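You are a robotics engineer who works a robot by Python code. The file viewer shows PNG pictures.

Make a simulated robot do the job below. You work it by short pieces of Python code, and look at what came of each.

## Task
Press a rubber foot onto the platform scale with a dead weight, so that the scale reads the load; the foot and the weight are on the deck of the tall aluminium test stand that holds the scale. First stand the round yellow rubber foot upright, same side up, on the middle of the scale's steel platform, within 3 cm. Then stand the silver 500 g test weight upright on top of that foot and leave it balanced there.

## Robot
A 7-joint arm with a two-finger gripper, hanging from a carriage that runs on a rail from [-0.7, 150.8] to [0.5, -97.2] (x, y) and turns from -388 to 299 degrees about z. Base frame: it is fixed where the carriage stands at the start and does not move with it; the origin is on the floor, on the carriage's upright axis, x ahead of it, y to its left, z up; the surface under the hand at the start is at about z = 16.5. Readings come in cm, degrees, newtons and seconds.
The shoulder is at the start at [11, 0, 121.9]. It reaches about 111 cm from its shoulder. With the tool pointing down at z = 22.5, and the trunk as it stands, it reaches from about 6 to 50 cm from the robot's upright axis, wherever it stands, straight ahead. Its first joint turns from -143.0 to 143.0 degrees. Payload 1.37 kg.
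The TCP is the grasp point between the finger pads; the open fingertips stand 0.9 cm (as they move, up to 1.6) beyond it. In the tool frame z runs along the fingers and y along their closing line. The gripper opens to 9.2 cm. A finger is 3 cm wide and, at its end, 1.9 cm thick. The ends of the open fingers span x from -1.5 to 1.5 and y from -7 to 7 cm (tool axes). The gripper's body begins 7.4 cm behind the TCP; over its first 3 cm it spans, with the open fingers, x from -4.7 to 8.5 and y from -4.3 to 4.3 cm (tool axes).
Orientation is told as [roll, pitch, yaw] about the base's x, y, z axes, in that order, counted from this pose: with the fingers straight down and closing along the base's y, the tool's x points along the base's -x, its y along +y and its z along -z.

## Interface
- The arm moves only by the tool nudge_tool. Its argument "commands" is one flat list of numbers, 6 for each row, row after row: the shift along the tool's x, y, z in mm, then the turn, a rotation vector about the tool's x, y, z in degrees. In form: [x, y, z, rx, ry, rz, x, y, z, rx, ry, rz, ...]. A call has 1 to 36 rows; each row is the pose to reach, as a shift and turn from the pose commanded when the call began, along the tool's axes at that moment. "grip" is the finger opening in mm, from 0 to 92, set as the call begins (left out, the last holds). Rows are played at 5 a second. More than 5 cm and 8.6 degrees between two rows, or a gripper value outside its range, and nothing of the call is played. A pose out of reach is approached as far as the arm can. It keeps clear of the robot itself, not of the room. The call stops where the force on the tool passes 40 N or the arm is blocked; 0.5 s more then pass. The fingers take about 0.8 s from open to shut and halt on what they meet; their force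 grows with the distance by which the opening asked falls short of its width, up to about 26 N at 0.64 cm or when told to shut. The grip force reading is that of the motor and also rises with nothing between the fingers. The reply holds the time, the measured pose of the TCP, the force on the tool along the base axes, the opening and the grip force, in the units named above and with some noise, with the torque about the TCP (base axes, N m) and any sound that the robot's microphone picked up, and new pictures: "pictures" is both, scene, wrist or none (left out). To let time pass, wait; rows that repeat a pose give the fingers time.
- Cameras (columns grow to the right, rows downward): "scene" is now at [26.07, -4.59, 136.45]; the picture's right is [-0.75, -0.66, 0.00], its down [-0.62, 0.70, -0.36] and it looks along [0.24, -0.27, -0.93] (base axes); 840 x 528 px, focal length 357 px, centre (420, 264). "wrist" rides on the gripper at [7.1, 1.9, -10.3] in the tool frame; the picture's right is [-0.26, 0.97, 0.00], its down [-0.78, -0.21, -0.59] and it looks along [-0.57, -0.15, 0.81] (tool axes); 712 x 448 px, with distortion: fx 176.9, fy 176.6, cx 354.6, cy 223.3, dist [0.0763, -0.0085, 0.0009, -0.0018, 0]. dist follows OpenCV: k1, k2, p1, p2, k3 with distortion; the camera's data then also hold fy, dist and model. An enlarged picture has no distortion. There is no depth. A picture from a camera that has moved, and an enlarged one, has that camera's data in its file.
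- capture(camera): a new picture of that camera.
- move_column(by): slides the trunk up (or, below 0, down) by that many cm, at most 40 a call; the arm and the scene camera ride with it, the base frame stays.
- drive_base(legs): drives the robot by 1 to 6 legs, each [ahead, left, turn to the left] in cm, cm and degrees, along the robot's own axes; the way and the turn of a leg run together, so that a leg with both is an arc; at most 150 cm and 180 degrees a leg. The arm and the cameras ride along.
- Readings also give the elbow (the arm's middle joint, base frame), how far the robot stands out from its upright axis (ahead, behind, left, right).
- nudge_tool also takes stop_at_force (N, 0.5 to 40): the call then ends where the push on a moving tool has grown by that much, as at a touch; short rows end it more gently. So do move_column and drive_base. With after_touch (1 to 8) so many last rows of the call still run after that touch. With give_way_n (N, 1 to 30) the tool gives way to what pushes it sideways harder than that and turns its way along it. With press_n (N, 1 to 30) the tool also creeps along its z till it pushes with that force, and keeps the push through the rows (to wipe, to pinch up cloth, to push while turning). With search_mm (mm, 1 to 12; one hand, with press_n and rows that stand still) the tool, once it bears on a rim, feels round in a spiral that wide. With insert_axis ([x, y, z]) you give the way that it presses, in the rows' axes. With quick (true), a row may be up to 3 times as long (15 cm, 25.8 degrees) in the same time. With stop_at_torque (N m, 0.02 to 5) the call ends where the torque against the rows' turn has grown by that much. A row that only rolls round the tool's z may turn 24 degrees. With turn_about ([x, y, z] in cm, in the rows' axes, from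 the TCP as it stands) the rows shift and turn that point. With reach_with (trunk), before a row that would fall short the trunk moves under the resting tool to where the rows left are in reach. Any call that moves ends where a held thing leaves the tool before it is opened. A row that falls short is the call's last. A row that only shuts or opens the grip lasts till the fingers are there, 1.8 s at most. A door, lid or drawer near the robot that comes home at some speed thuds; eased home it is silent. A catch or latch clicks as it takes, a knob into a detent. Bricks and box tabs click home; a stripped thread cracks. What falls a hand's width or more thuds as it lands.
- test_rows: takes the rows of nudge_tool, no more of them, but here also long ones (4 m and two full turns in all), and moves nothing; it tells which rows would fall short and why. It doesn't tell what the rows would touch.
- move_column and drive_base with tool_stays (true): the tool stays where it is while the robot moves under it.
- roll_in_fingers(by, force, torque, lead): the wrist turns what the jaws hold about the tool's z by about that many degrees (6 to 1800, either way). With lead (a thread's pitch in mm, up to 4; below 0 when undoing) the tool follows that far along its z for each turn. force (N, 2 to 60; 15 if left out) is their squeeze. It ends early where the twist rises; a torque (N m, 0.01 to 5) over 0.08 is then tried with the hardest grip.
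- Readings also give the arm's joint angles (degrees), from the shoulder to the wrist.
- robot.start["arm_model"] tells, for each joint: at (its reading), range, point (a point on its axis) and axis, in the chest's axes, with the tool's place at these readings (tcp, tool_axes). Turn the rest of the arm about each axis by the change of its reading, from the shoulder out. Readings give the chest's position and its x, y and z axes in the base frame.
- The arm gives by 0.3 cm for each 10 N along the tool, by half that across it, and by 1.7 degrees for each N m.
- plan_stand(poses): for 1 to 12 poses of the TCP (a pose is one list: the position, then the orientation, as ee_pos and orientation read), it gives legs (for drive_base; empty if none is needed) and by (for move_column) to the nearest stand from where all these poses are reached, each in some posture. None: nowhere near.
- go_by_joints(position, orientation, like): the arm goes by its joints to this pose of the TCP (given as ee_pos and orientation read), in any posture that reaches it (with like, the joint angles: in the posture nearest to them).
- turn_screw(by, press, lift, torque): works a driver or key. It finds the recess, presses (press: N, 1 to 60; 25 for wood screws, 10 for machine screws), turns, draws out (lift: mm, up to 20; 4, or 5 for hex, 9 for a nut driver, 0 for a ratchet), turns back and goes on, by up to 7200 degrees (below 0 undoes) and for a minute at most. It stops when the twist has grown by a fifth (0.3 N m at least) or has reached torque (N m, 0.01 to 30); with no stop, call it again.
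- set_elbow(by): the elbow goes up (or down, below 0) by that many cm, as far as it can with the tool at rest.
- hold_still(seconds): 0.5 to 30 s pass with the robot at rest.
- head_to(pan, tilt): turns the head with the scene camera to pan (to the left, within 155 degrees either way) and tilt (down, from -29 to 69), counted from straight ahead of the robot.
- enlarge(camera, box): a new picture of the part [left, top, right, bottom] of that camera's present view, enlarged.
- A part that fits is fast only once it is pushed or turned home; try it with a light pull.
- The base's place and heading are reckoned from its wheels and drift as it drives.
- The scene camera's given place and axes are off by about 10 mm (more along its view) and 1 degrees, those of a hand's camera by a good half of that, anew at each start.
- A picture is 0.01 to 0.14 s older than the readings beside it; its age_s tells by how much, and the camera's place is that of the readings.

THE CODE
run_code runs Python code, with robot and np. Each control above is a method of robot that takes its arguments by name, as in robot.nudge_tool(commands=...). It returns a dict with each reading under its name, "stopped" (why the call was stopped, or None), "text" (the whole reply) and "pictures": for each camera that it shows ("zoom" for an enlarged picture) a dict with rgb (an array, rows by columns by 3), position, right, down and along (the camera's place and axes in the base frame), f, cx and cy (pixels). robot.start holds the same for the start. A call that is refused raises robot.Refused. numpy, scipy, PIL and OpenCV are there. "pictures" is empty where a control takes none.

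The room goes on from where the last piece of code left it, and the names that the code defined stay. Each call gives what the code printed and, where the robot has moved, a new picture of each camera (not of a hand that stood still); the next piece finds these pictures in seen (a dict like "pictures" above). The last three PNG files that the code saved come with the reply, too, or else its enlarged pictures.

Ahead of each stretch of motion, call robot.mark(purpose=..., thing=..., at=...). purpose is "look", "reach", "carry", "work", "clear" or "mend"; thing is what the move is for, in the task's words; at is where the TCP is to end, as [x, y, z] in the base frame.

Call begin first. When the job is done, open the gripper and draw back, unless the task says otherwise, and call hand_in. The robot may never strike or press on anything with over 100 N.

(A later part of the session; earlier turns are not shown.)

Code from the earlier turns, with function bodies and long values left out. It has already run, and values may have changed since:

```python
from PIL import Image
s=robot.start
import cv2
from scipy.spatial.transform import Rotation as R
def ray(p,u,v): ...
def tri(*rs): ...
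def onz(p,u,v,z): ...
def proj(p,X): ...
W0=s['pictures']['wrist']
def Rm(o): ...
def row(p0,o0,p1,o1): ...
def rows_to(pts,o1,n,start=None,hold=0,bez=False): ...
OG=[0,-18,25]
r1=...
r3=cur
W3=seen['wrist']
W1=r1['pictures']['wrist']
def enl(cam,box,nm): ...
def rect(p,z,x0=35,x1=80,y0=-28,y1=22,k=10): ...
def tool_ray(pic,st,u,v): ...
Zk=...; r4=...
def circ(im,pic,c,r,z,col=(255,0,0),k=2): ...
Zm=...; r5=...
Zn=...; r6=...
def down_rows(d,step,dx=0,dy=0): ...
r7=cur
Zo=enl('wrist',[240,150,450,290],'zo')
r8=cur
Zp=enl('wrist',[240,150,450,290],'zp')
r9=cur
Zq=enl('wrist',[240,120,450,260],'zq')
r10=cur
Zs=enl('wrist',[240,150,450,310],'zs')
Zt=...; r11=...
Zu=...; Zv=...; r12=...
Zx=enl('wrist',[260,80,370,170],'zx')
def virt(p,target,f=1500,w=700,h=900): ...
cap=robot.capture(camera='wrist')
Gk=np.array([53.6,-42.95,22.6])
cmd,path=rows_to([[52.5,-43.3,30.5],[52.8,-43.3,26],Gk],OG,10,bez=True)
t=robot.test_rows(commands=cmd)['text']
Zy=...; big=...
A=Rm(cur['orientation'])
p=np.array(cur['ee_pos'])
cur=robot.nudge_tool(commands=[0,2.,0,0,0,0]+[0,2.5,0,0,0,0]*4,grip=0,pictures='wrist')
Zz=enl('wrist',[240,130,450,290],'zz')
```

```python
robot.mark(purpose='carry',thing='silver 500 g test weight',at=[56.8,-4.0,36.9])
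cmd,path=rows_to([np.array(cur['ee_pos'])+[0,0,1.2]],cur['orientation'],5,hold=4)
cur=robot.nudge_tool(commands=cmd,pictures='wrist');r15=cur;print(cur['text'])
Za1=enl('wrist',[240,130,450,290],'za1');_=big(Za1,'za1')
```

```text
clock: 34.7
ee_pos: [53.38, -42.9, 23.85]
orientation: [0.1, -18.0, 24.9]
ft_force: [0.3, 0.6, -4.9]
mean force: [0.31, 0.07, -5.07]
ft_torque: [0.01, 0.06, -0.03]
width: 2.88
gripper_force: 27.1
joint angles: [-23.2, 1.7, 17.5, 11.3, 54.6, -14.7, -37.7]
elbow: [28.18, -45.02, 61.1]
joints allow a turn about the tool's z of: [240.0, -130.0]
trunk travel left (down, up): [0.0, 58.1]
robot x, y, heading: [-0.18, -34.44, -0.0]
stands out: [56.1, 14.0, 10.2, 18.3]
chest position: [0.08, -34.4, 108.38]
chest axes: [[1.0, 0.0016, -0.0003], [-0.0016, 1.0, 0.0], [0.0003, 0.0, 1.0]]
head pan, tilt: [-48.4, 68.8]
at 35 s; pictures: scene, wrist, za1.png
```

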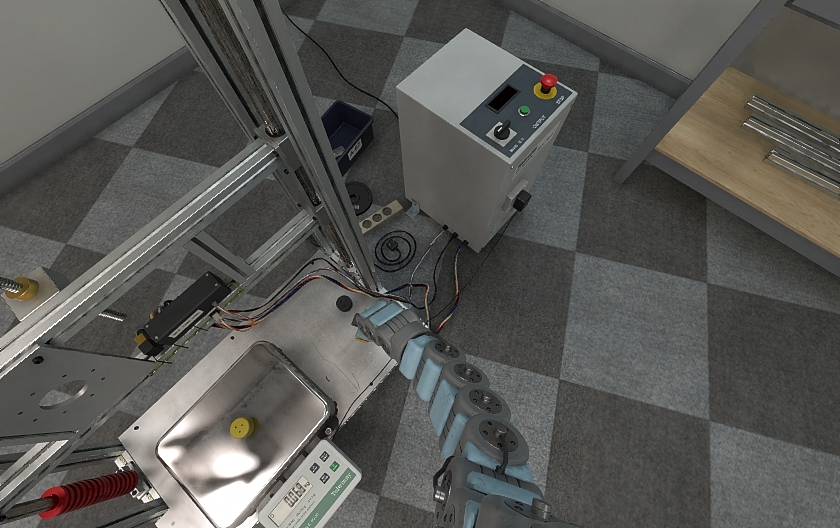

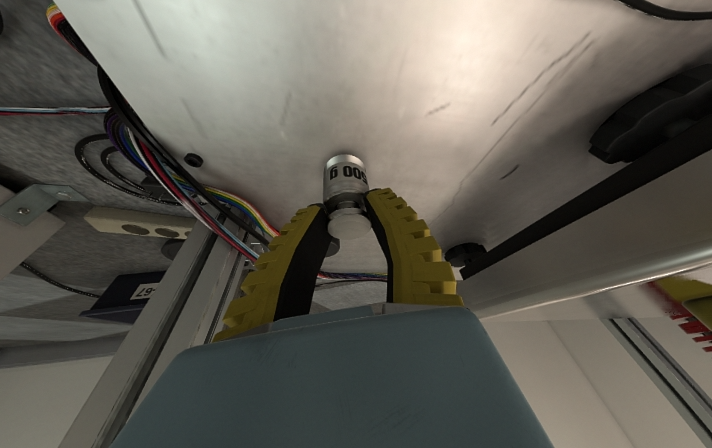

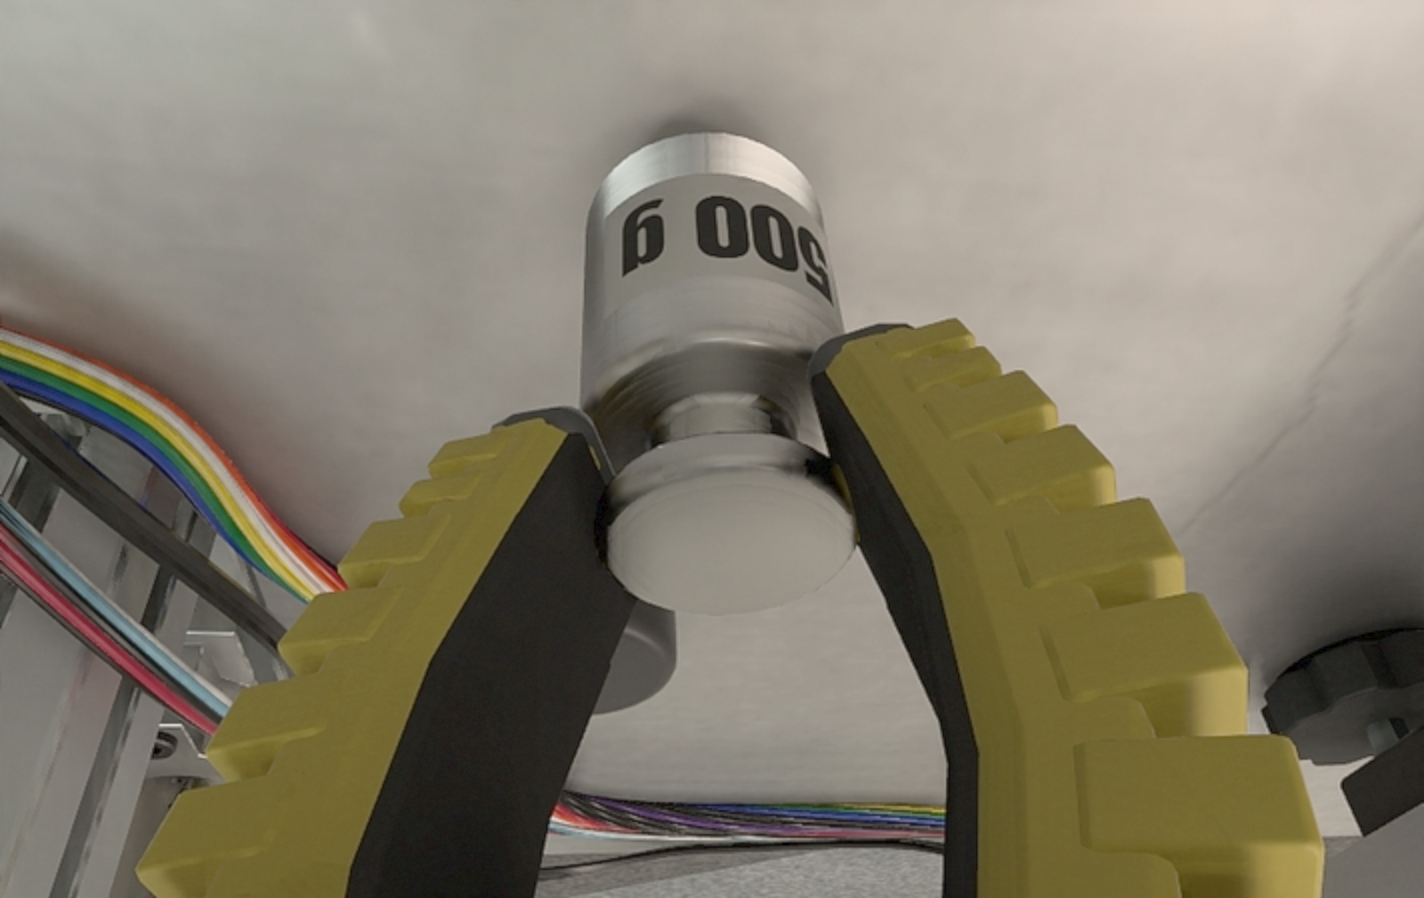

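```python
p=np.array(cur['ee_pos'])
print('top offset',onz(Za1,731/2,538/2,p[2]+0.33)-p,'base front',onz(Za1,708/2,131/2,p[2]-5.6)-p)
T=np.array([56.65,-4.1,38.9])
cmd,path=rows_to([[53.2,-43,41],[54.3,-33,41],[56.5,-7,43.5],T],OG,36,bez=True)
print(path[::2])
ok=all(q[2]>37 for q in path if q[1]>-28)
t=robot.test_rows(commands=cmd)['text'];print(t,ok)
if 'every row' in t and ok:
    cur=robot.nudge_tool(commands=cmd,pictures='wrist');r16=cur;print(cur['text'])
    Zb1=enl('wrist',[240,130,450,290],'zb1');_=big(Zb1,'zb1')
    Zc1=enl('wrist',[290,120,410,210],'zc1');_=big(Zc1,'zc1')
    Zd1=enl('scene',[190,390,290,460],'zd1')
```

```text
top offset [ 0.01 -0.26  0.33] base front [-1.81 -0.49 -5.6 ]
[[ 53.38 -42.9   23.96]
 [ 53.37 -42.89  24.83]
 [ 53.36 -42.82  26.45]
 [ 53.37 -42.53  28.73]
 [ 53.42 -41.78  31.48]
 [ 53.55 -40.2   34.37]
 [ 53.79 -37.55  36.88]
 [ 54.1  -34.1   38.7 ]
 [ 54.45 -30.22  39.91]
 [ 54.81 -26.19  40.69]
 [ 55.16 -22.15  41.15]
 [ 55.5  -18.24  41.36]
 [ 55.82 -14.59  41.37]
 [ 56.09 -11.29  41.18]
 [ 56.32  -8.47  40.82]
 [ 56.5   -6.26  40.27]
 [ 56.61  -4.79  39.58]
 [ 56.65  -4.16  38.99]]
every row is in reach True
clock: 42.1
ee_pos: [56.71, -3.94, 38.82]
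orientation: [0.1, -18.0, 24.9]
ft_force: [0.0, 1.0, -5.1]
ft_torque: [-0.03, 0.03, -0.01]
width: 2.83
gripper_force: 26.7
joint angles: [-50.0, 5.1, 11.4, 19.6, 15.8, -26.0, 21.1]
elbow: [33.21, -23.24, 65.66]
joints allow a turn about the tool's z of: [180.0, -200.0]
trunk travel left (down, up): [0.0, 58.1]
robot x, y, heading: [-0.18, -34.44, -0.0]
stands out: [59.4, 14.0, 34.3, 12.1]
chest position: [0.15, -34.46, 108.1]
chest axes: [[1.0, 0.0016, -0.0003], [-0.0016, 1.0, -0.0001], [0.0003, 0.0001, 1.0]]
head pan, tilt: [-48.4, 68.8]
at 42 s; pictures: scene, wrist, zb1.png, zc1.png, zd1.png
```

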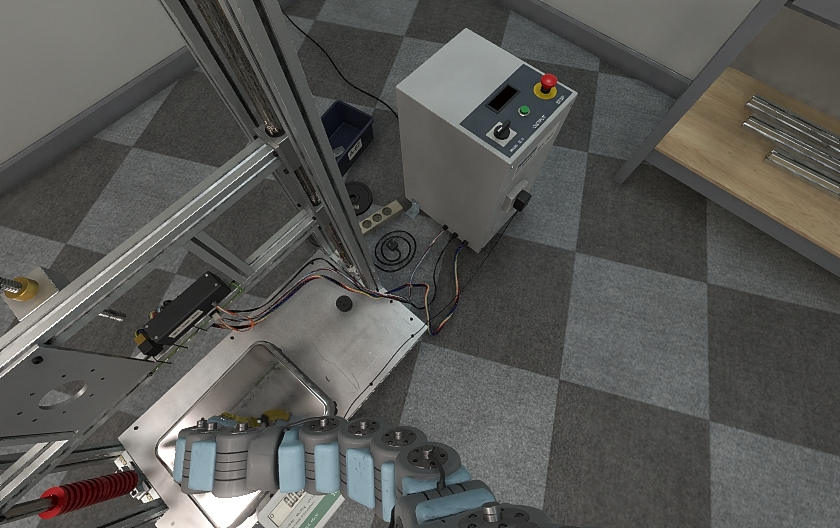

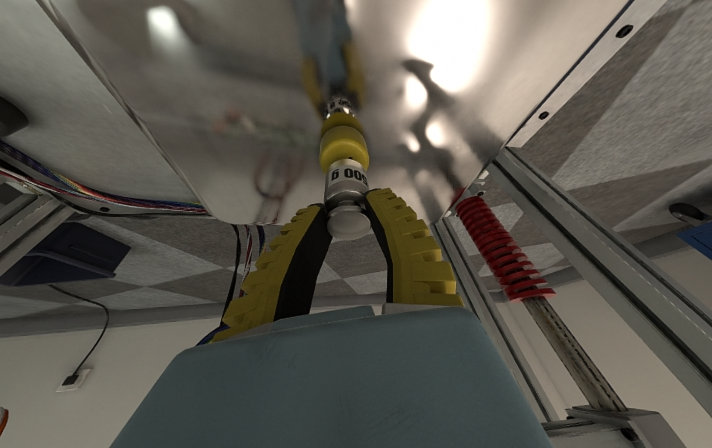

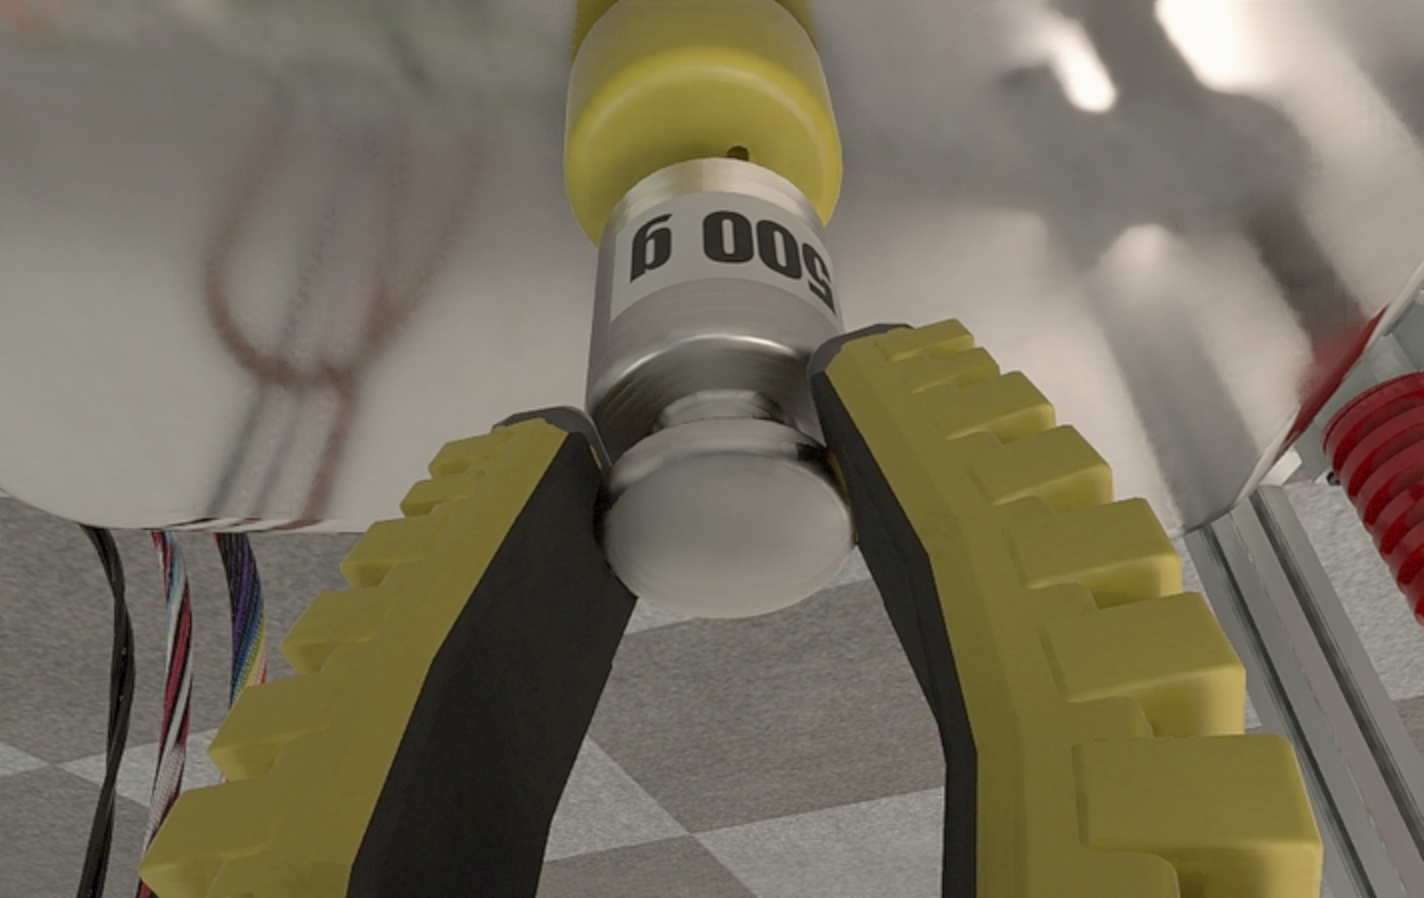

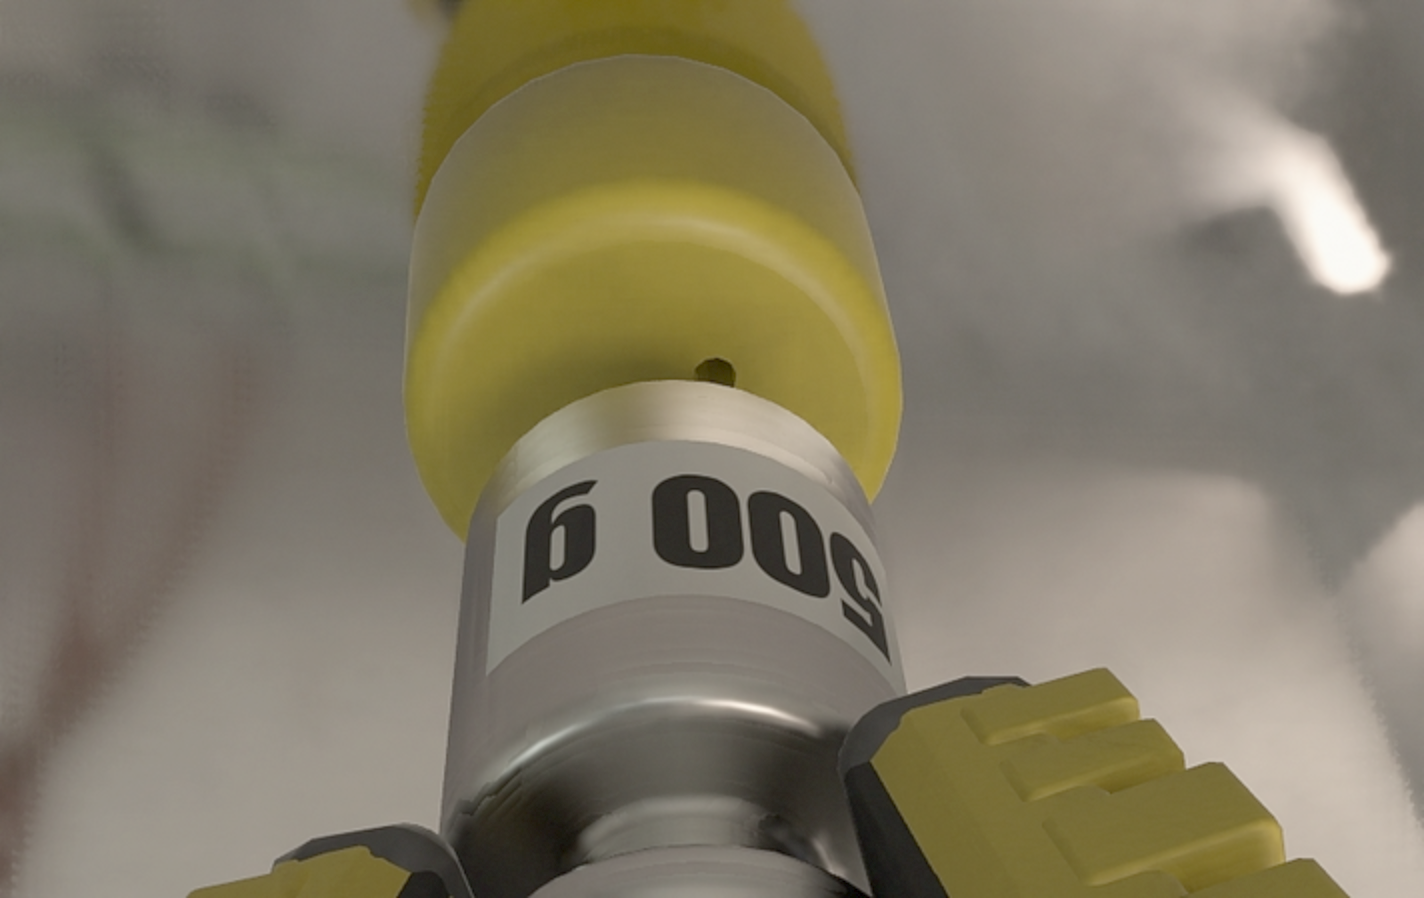

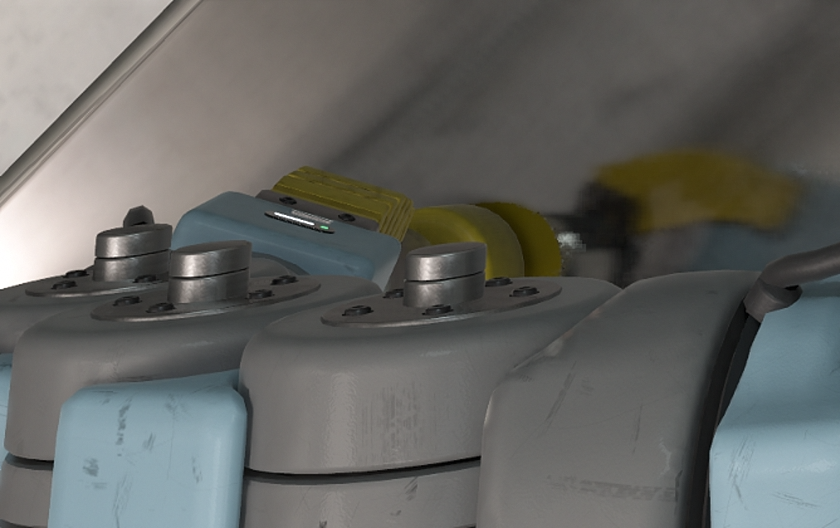

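```python
from scipy.optimize import least_squares
Ze1=enl('wrist',[240,130,450,290],'ze1')
# camera in a TCP-centred world-aligned frame (nominal extrinsics as read in this picture)
def relcam(pic,st):
    q=dict(pic);q['position']=pic['position']-np.array(st['ee_pos']);return q
CB=relcam(Zb1,r16)
def model(c,rv,r_,h,n=240):
    t=np.linspace(0,2*np.pi,n);P=np.stack([r_*np.cos(t),r_*np.sin(t),np.full(n,h)],1)
    return c+R.from_rotvec(rv).apply(P)
def pj(cam,P):
    X=P-cam['position'];z=X@cam['along']
    return 2*np.stack([cam['cx']+cam['f']*(X@cam['right'])/z,cam['cy']+cam['f']*(X@cam['down'])/z],1)
# reference: upright in Za1 (same tool orientation), knob top centre
c_ref=onz(CB,731/2,540/2,0.33);print('c_ref',c_ref)
def hit(u,v,r_=1.87):
    o,d=ray(CB,u/2,v/2);oc=(o-c_ref)[:2];dd=d[:2]
    a_=dd@dd;b_=2*oc@dd;c_=oc@oc-r_**2;D=b_*b_-4*a_*c_
    return None if D<0 else o+d*(-b_-np.sqrt(D))/2/a_
def prep(pic):
    g=cv2.cvtColor(cv2.resize(pic['rgb'],None,fx=2,fy=2),cv2.COLOR_RGB2GRAY).astype(np.float32)
    g=g/cv2.GaussianBlur(g,(0,0),20);return np.uint8(np.clip(g*128,0,255))
ga,gb=prep(Za1),prep(Ze1)
m=np.zeros_like(ga);m[190:295,620:830]=255
pa=cv2.goodFeaturesToTrack(ga,40,0.05,8,mask=m)
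pb,stt,err=cv2.calcOpticalFlowPyrLK(ga,gb,pa,pa+np.float32([8,9]),winSize=(17,17),maxLevel=1,flags=cv2.OPTFLOW_USE_INITIAL_FLOW)
P3=[];P2=[]
for a_,b_,s_ in zip(pa[:,0],pb[:,0],stt[:,0]):
    h=hit(*a_)
    if s_ and h is not None:P3.append(h-c_ref);P2.append(b_)
fw=np.array([np.cos(np.radians(25)),np.sin(np.radians(25)),0]);lt=np.array([-fw[1],fw[0],0])
vd=c_ref-CB['position'];vd[2]=0;vd/=np.linalg.norm(vd);vl=np.array([-vd[1],vd[0],0])
extra=[(vd*1.55+[0,0,-.03],(0,4)),(-vd*1.55+[0,0,-.55],(-3,-15)),(vl*1.65+[0,0,-.25],(-4,-4)),(-vl*1.65+[0,0,-.25],(-4,-6)),(hit(708,133)-c_ref,(8,26))]
for X,dl in extra:
    for k in range(3):P3.append(X);P2.append(pj(CB,(c_ref+X)[None])[0]+dl)
P3=np.array(P3);P2=np.array(P2)
def res(x): return np.r_[(pj(CB,c_ref+x[:3]+R.from_rotvec(x[3:]).apply(P3))-P2).ravel(),x[:3]*5]
sol=least_squares(res,np.zeros(6),loss='soft_l1');x=sol.x
ax=R.from_rotvec(x[3:]).apply([0,0,1]);print('shift',x[:3],'rot',np.degrees(x[3:]),'axis fw,lt',np.degrees(ax@fw),np.degrees(ax@lt),np.median(abs(sol.fun)))
Hh=-(hit(708,133)-c_ref)[2];base=c_ref+x[:3]-Hh*ax;print('H',Hh,'base rel',base)
im=big(Ze1,'ze1')
for r_,h in [(1.87,-Hh),(1.87,-2.0),(1.6,0)]: cv2.polylines(im,[np.int32(pj(CB,model(c_ref+x[:3],x[3:],r_,h)))],True,(255,0,0),1)
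Image.fromarray(im).save('ze1.png')
CC=relcam(Zc1,r16)
for zt in [-7.4,-7.6,-7.8]:
    h=onz(CC,715/2,373/2,zt);off=onz(Zp,391.5,246.5,31.2)-onz(Zp,364.2,266.3,31.2);print(zt,'foot rel',h-off,np.linalg.norm(onz(CC,404/2,405/2,zt-.3)-onz(CC,903/2,385/2,zt-.3)))
```

```text
c_ref [-0.05 -0.42  0.33]
shift [-0.07 -0.05 -0.05] rot [ 2.83 -5.92  0.24] axis fw,lt -6.548980334696339 -0.07713551414782731 0.5729794233715779
H 5.844636018734804 base rel [ 0.47 -0.18 -5.53]
-7.4 foot rel [ 0.32 -0.28 -7.4 ] 4.796482860290682
-7.6 foot rel [ 0.45 -0.24 -7.6 ] 4.859305163634371
-7.8 foot rel [ 0.57 -0.21 -7.8 ] 4.922127466978061
at 42 s; pictures: ze1.png
```

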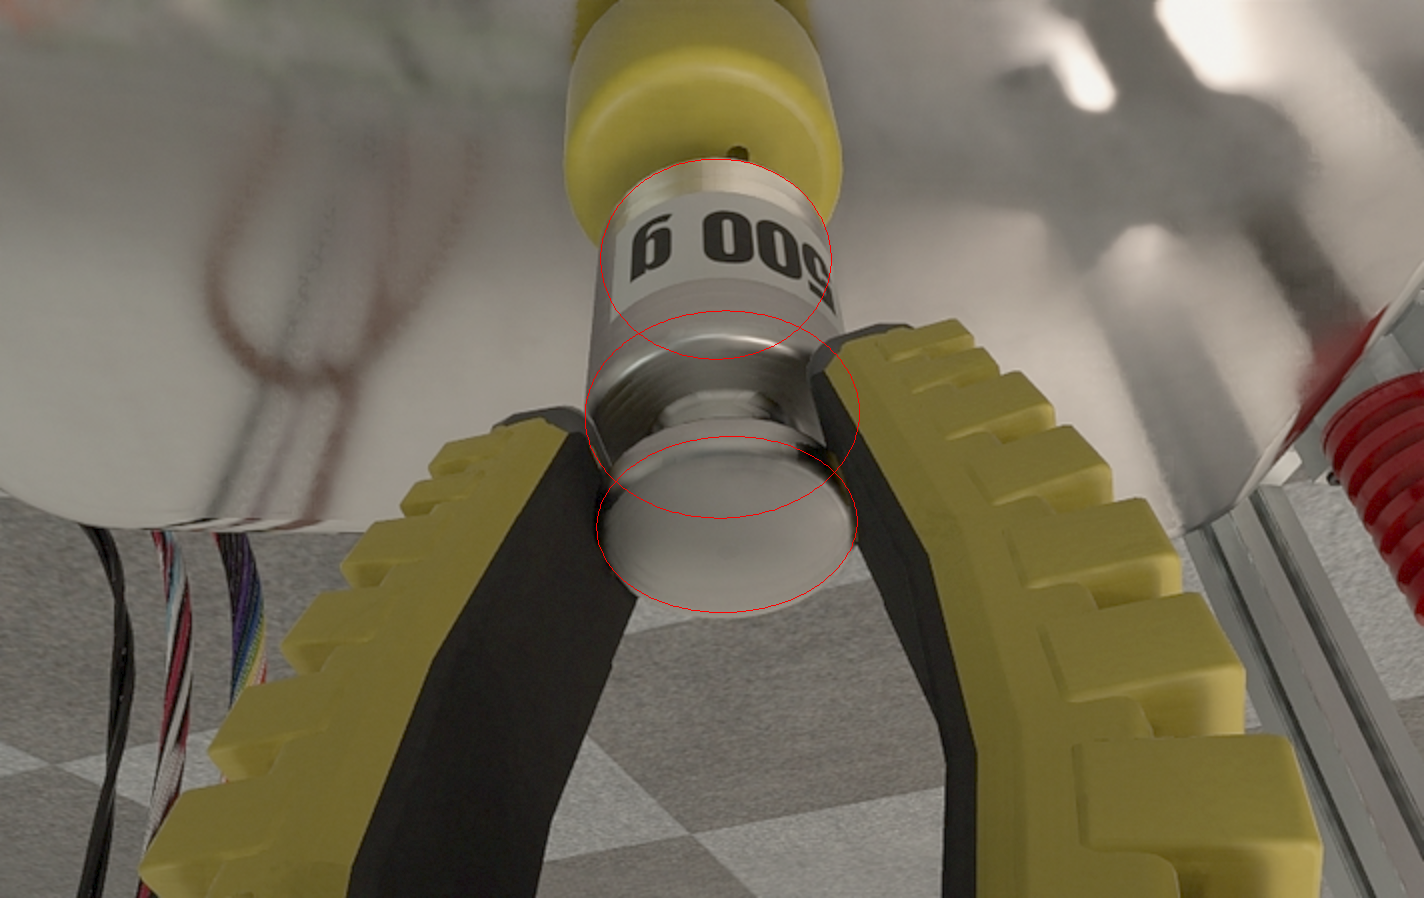

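```python
p=np.array(cur['ee_pos']);O2=[0,-11.8,25]
Rr=Rm(O2)@Rm(cur['orientation']).T
foot=p+np.array([0.45,-0.24,-7.6])
T=foot+[0,0,0.9]-Rr@base;print(T)
cmd,path=rows_to([T],O2,6)
t=robot.test_rows(commands=cmd+[float(v) for v in row(p,cur['orientation'],T-[0,0,1.6],O2)])['text'];print(t)
if 'every row' in t:
    robot.mark(purpose='carry',thing='silver 500 g test weight',at=[float(T[0]),float(T[1]),float(T[2]-0.9)])
    cur=robot.nudge_tool(commands=cmd,stop_at_force=3,pictures='wrist');r17=cur;print(cur['text'])
    Zf1=enl('wrist',[240,130,450,290],'zf1');im=big(Zf1,'zf1')
    for r_,h in [(1.87,-Hh),(1.6,0)]: cv2.polylines(im,[np.int32(pj(CB,model(c_ref+x[:3],x[3:],r_,h)))],True,(255,0,0),1)
    circ(im,Zf1,foot,2.43,foot[2]-0.3,(0,0,255))
    Image.fromarray(im).save('zf1.png')
```

```text
[57.22 -3.74 37.66]
every row is in reach
clock: 43.8
ee_pos: [57.13, -3.96, 37.62]
orientation: [-0.1, -11.8, 25.1]
ft_force: [-0.1, 0.5, -4.0]
ft_torque: [0.02, -0.02, 0.0]
width: 2.83
gripper_force: 26.4
joint angles: [-50.2, 7.3, 11.2, 16.9, 17.1, -26.6, 17.1]
elbow: [35.93, -20.94, 66.51]
joints allow a turn about the tool's z of: [170.0, -190.0]
trunk travel left (down, up): [0.0, 58.1]
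robot x, y, heading: [-0.18, -34.43, -0.0]
stands out: [60.3, 14.0, 35.4, 12.1]
chest position: [0.15, -34.46, 108.1]
chest axes: [[1.0, 0.0016, -0.0003], [-0.0016, 1.0, 0.0], [0.0003, 0.0, 1.0]]
head pan, tilt: [-48.4, 68.8]
at 44 s; pictures: scene, wrist, zf1.png
```

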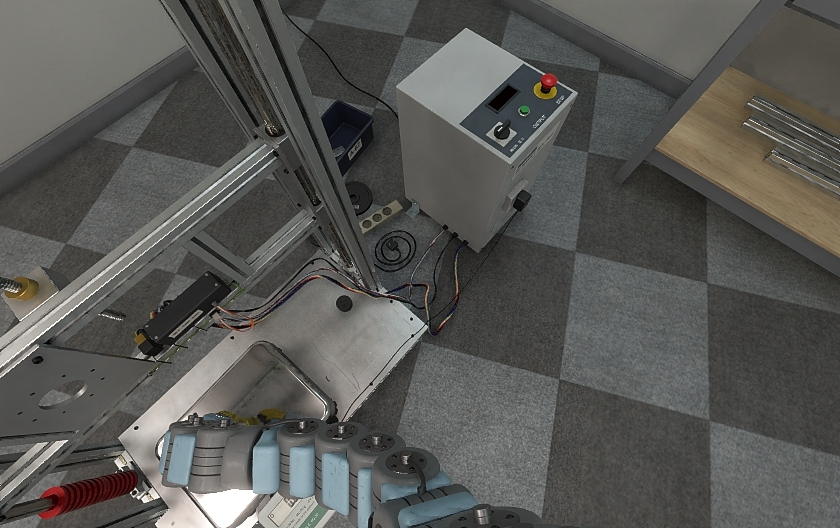

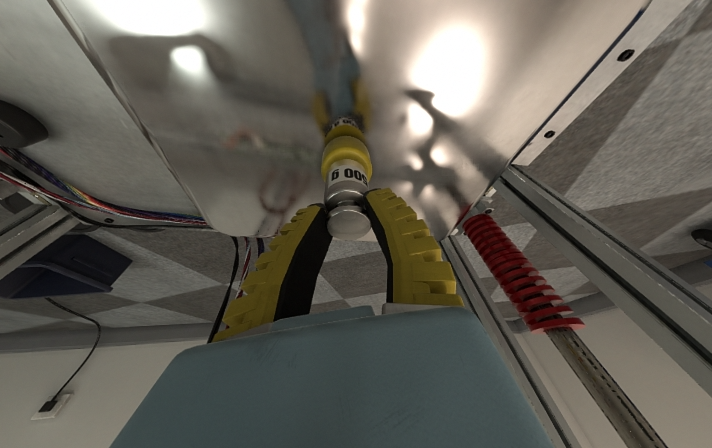

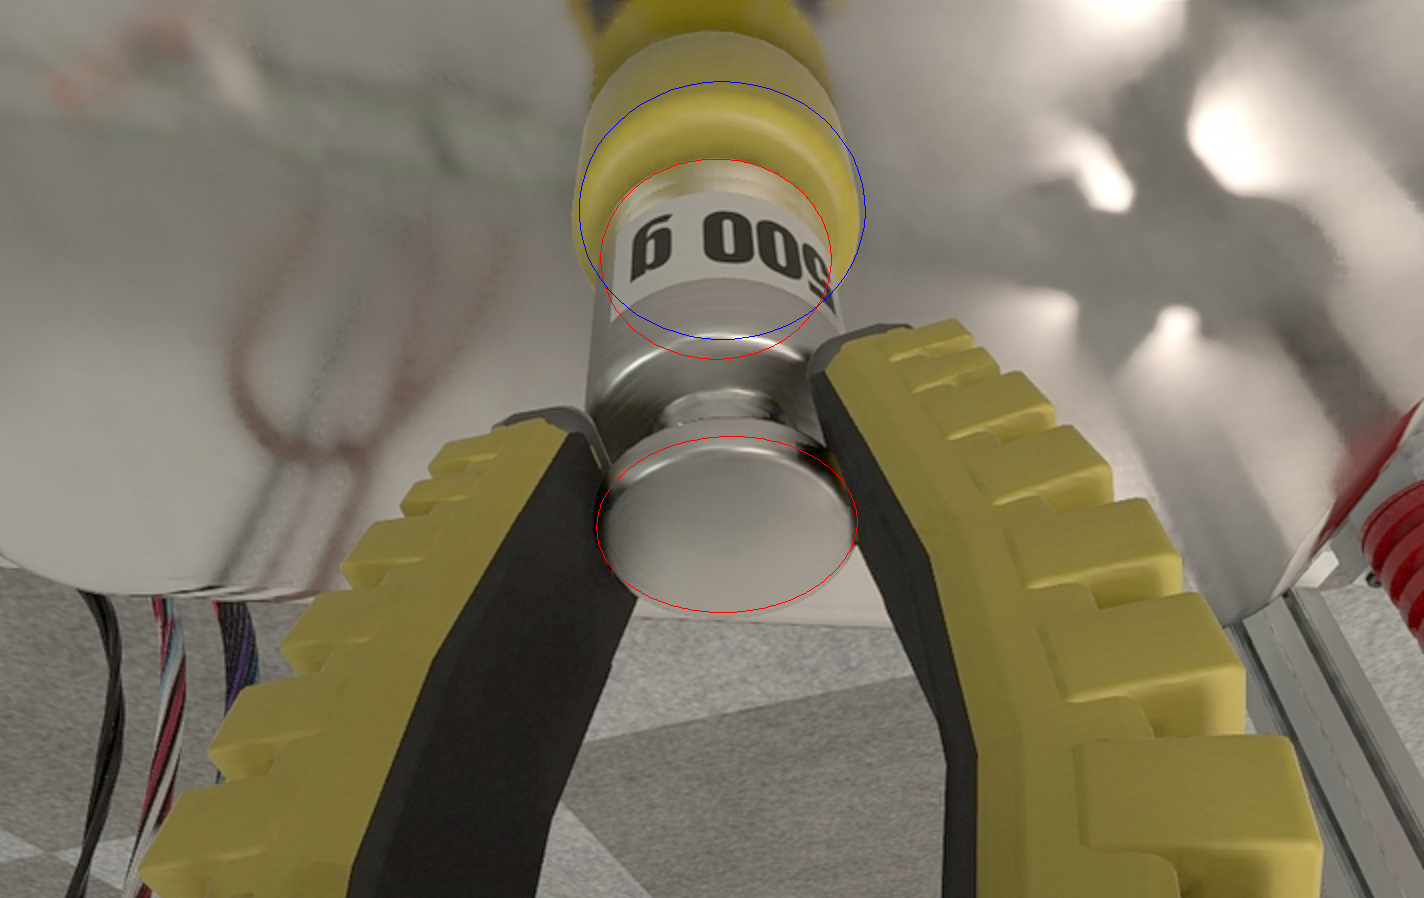

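```python
cur=robot.nudge_tool(commands=down_rows(1.8,0.12,0.05,0.08),stop_at_force=5,pictures='wrist');r18=cur;print(cur['text'])
Zg1=enl('wrist',[240,130,450,290],'zg1');im=big(Zg1,'zg1')
Zh1=enl('scene',[250,470,340,528],'zh1')
```

```text
clock: 45.7
ee_pos: [57.12, -3.92, 37.15]
orientation: [-0.1, -11.9, 25.1]
ft_force: [0.4, -0.4, -2.0]
ft_torque: [-0.05, 0.01, -0.01]
width: 2.81
gripper_force: 26.6
joint angles: [-50.3, 7.4, 11.1, 16.6, 16.9, -26.2, 16.9]
elbow: [35.46, -20.66, 66.42]
joints allow a turn about the tool's z of: [170.0, -190.0]
trunk travel left (down, up): [0.1, 58.2]
robot x, y, heading: [-0.18, -34.43, -0.0]
stands out: [60.3, 14.0, 35.4, 12.1]
chest position: [0.17, -34.46, 108.1]
chest axes: [[1.0, 0.0016, -0.0001], [-0.0016, 1.0, -0.0001], [0.0001, 0.0001, 1.0]]
head pan, tilt: [-48.4, 68.8]
stopped in row 7: the force on the tool changed by as much as was asked; the commanded pose now lies on the row's line, as far along as the tool got
at 46 s; pictures: scene, wrist, zg1.png, zh1.png
```

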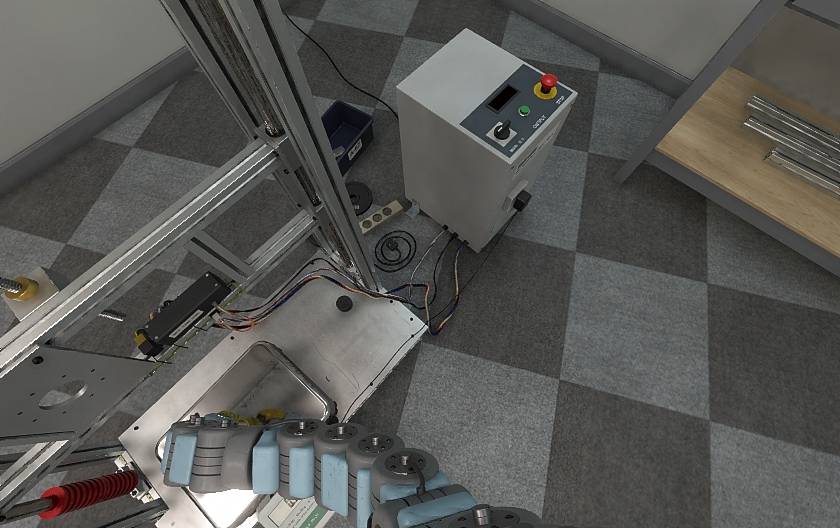

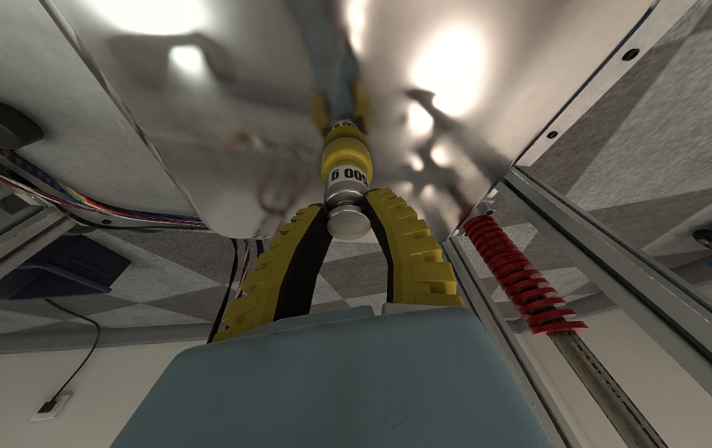

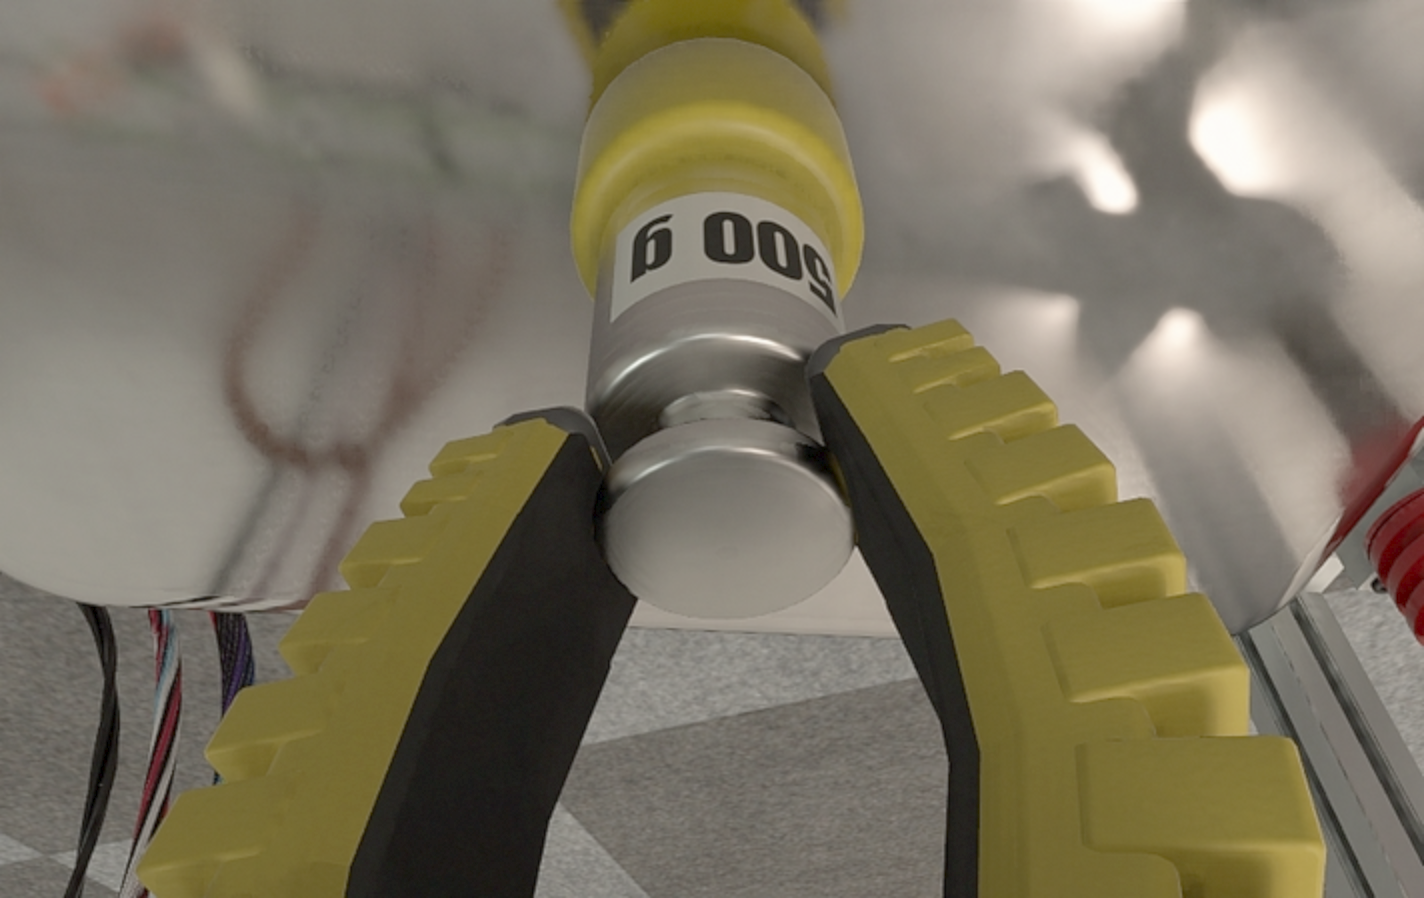

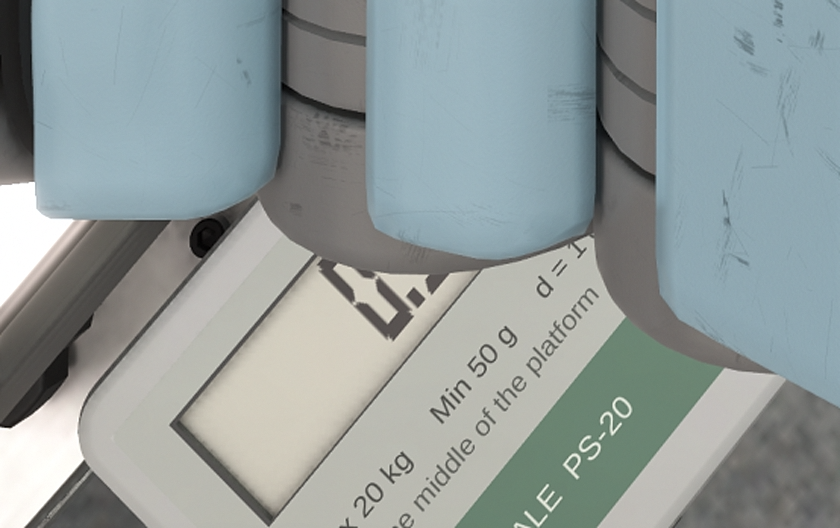

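```python
E=np.array([49,-21,47.])
robot.mark(purpose='clear',thing='silver 500 g test weight',at=[float(v) for v in E])
cur=robot.nudge_tool(commands=[0.]*12,grip=72,pictures='wrist');r19=cur;print(cur['text'])
Zi1=enl('wrist',[240,130,450,290],'zi1');im=big(Zi1,'zi1')
cmd,path=rows_to([[55.5,-4.6,47],[53,-9,47],E],O2,14,bez=True)
print(path);print(robot.test_rows(commands=cmd)['text'])
```

```text
clock: 46.7
ee_pos: [57.17, -3.92, 37.1]
orientation: [-0.1, -11.9, 25.0]
ft_force: [-0.6, -0.6, -0.1]
mean force: [-0.16, 0.23, -0.37]
ft_torque: [0.01, -0.01, 0.01]
width: 7.19
gripper_force: 1.2
joint angles: [-50.3, 7.4, 11.0, 16.5, 16.8, -26.2, 16.9]
elbow: [35.46, -20.66, 66.42]
joints allow a turn about the tool's z of: [170.0, -190.0]
trunk travel left (down, up): [0.1, 58.2]
robot x, y, heading: [-0.18, -34.44, -0.0]
stands out: [60.9, 14.0, 36.2, 12.1]
chest position: [0.18, -34.46, 108.11]
chest axes: [[1.0, 0.0016, 0.0], [-0.0016, 1.0, 0.0], [0.0, 0.0, 1.0]]
head pan, tilt: [-48.4, 68.8]
[[ 57.11  -3.95  37.45]
 [ 56.93  -4.04  38.44]
 [ 56.61  -4.27  39.93]
 [ 56.11  -4.75  41.77]
 [ 55.38  -5.71  43.71]
 [ 54.4   -7.37  45.3 ]
 [ 53.33  -9.55  46.25]
 [ 52.31 -11.91  46.7 ]
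 [ 51.39 -14.24  46.9 ]
 [ 50.59 -16.39  46.97]
 [ 49.94 -18.25  46.99]
 [ 49.43 -19.71  47.  ]
 [ 49.11 -20.66  47.  ]
 [ 49.   -21.    47.  ]]
every row is in reach
at 47 s; pictures: scene, wrist, zi1.png
```

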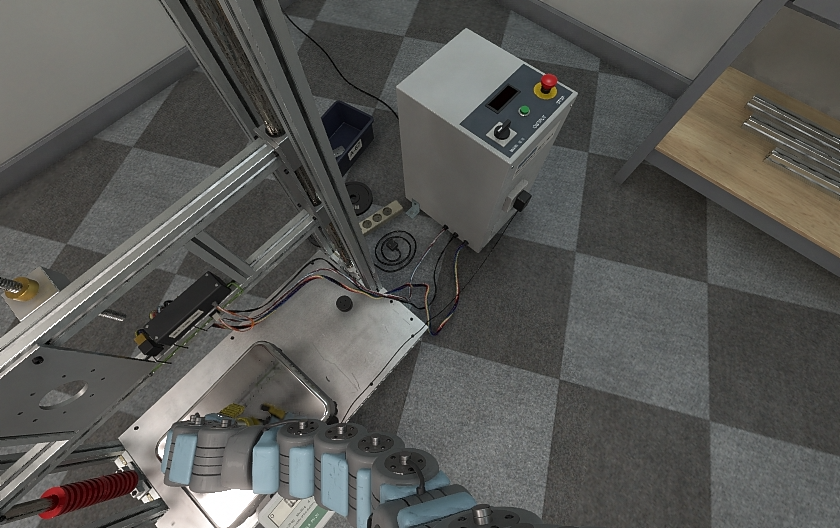

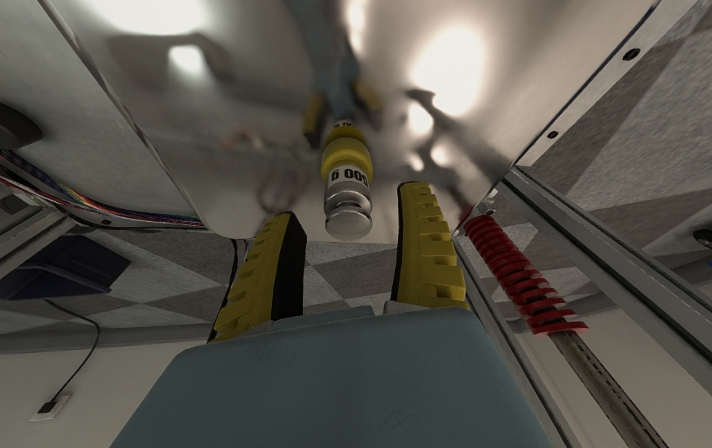

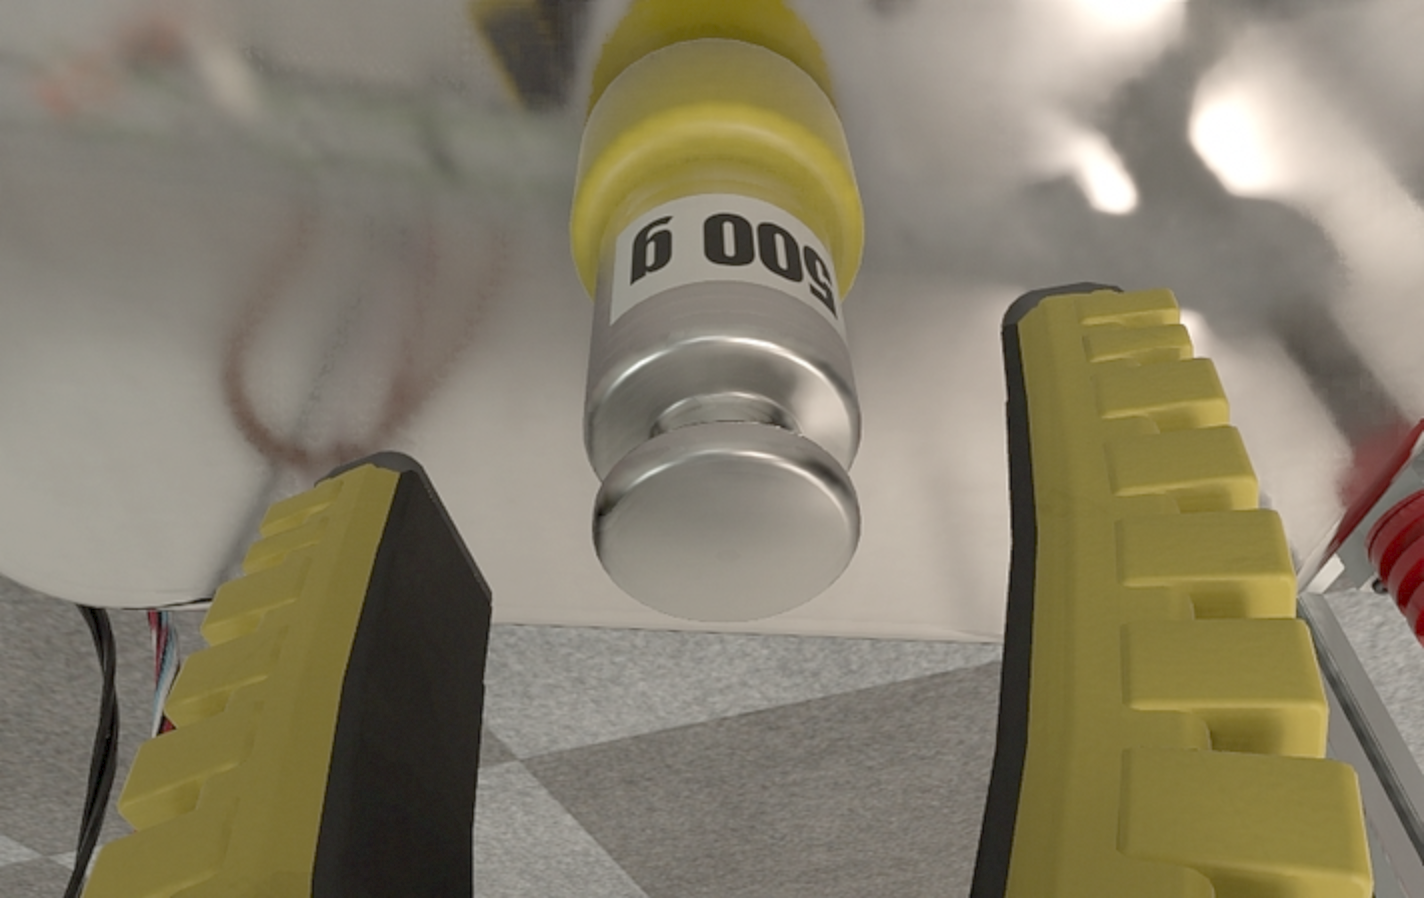

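```python
E=np.array([49,-25,46.])
cmd,path=rows_to([[55.5,-4.6,47],[53,-9,47],E],O2,14,bez=True)
t=robot.test_rows(commands=cmd)['text'];print(t)
if 'every row' in t:
    robot.mark(purpose='clear',thing='silver 500 g test weight',at=[float(v) for v in E])
    cur=robot.nudge_tool(commands=cmd);print(cur['text'])
    Zj1=enl('scene',[140,330,370,528],'zj1')
    Zk1=enl('scene',[190,390,290,460],'zk1')
    im=rect(Zj1,28.0,k=16);Image.fromarray(im).save('rect2.png')
```

```text
every row is in reach
clock: 50.0
ee_pos: [49.1, -24.82, 46.08]
orientation: [-0.1, -11.9, 25.1]
ft_force: [0.1, -1.2, -0.2]
ft_torque: [-0.02, 0.04, 0.03]
width: 7.19
gripper_force: 1.6
joint angles: [-15.5, -2.1, 16.1, 32.0, 33.5, -34.7, 11.0]
elbow: [26.18, -40.13, 66.97]
joints allow a turn about the tool's z of: [230.0, -200.0]
trunk travel left (down, up): [0.1, 58.2]
robot x, y, heading: [-0.18, -34.43, -0.0]
stands out: [52.8, 14.0, 15.2, 16.3]
chest position: [0.18, -34.45, 108.06]
chest axes: [[1.0, 0.0016, 0.0], [-0.0016, 1.0, 0.0001], [0.0, -0.0001, 1.0]]
head pan, tilt: [-48.4, 68.8]
at 50 s; pictures: scene, wrist, zj1.png, zk1.png, rect2.png
```

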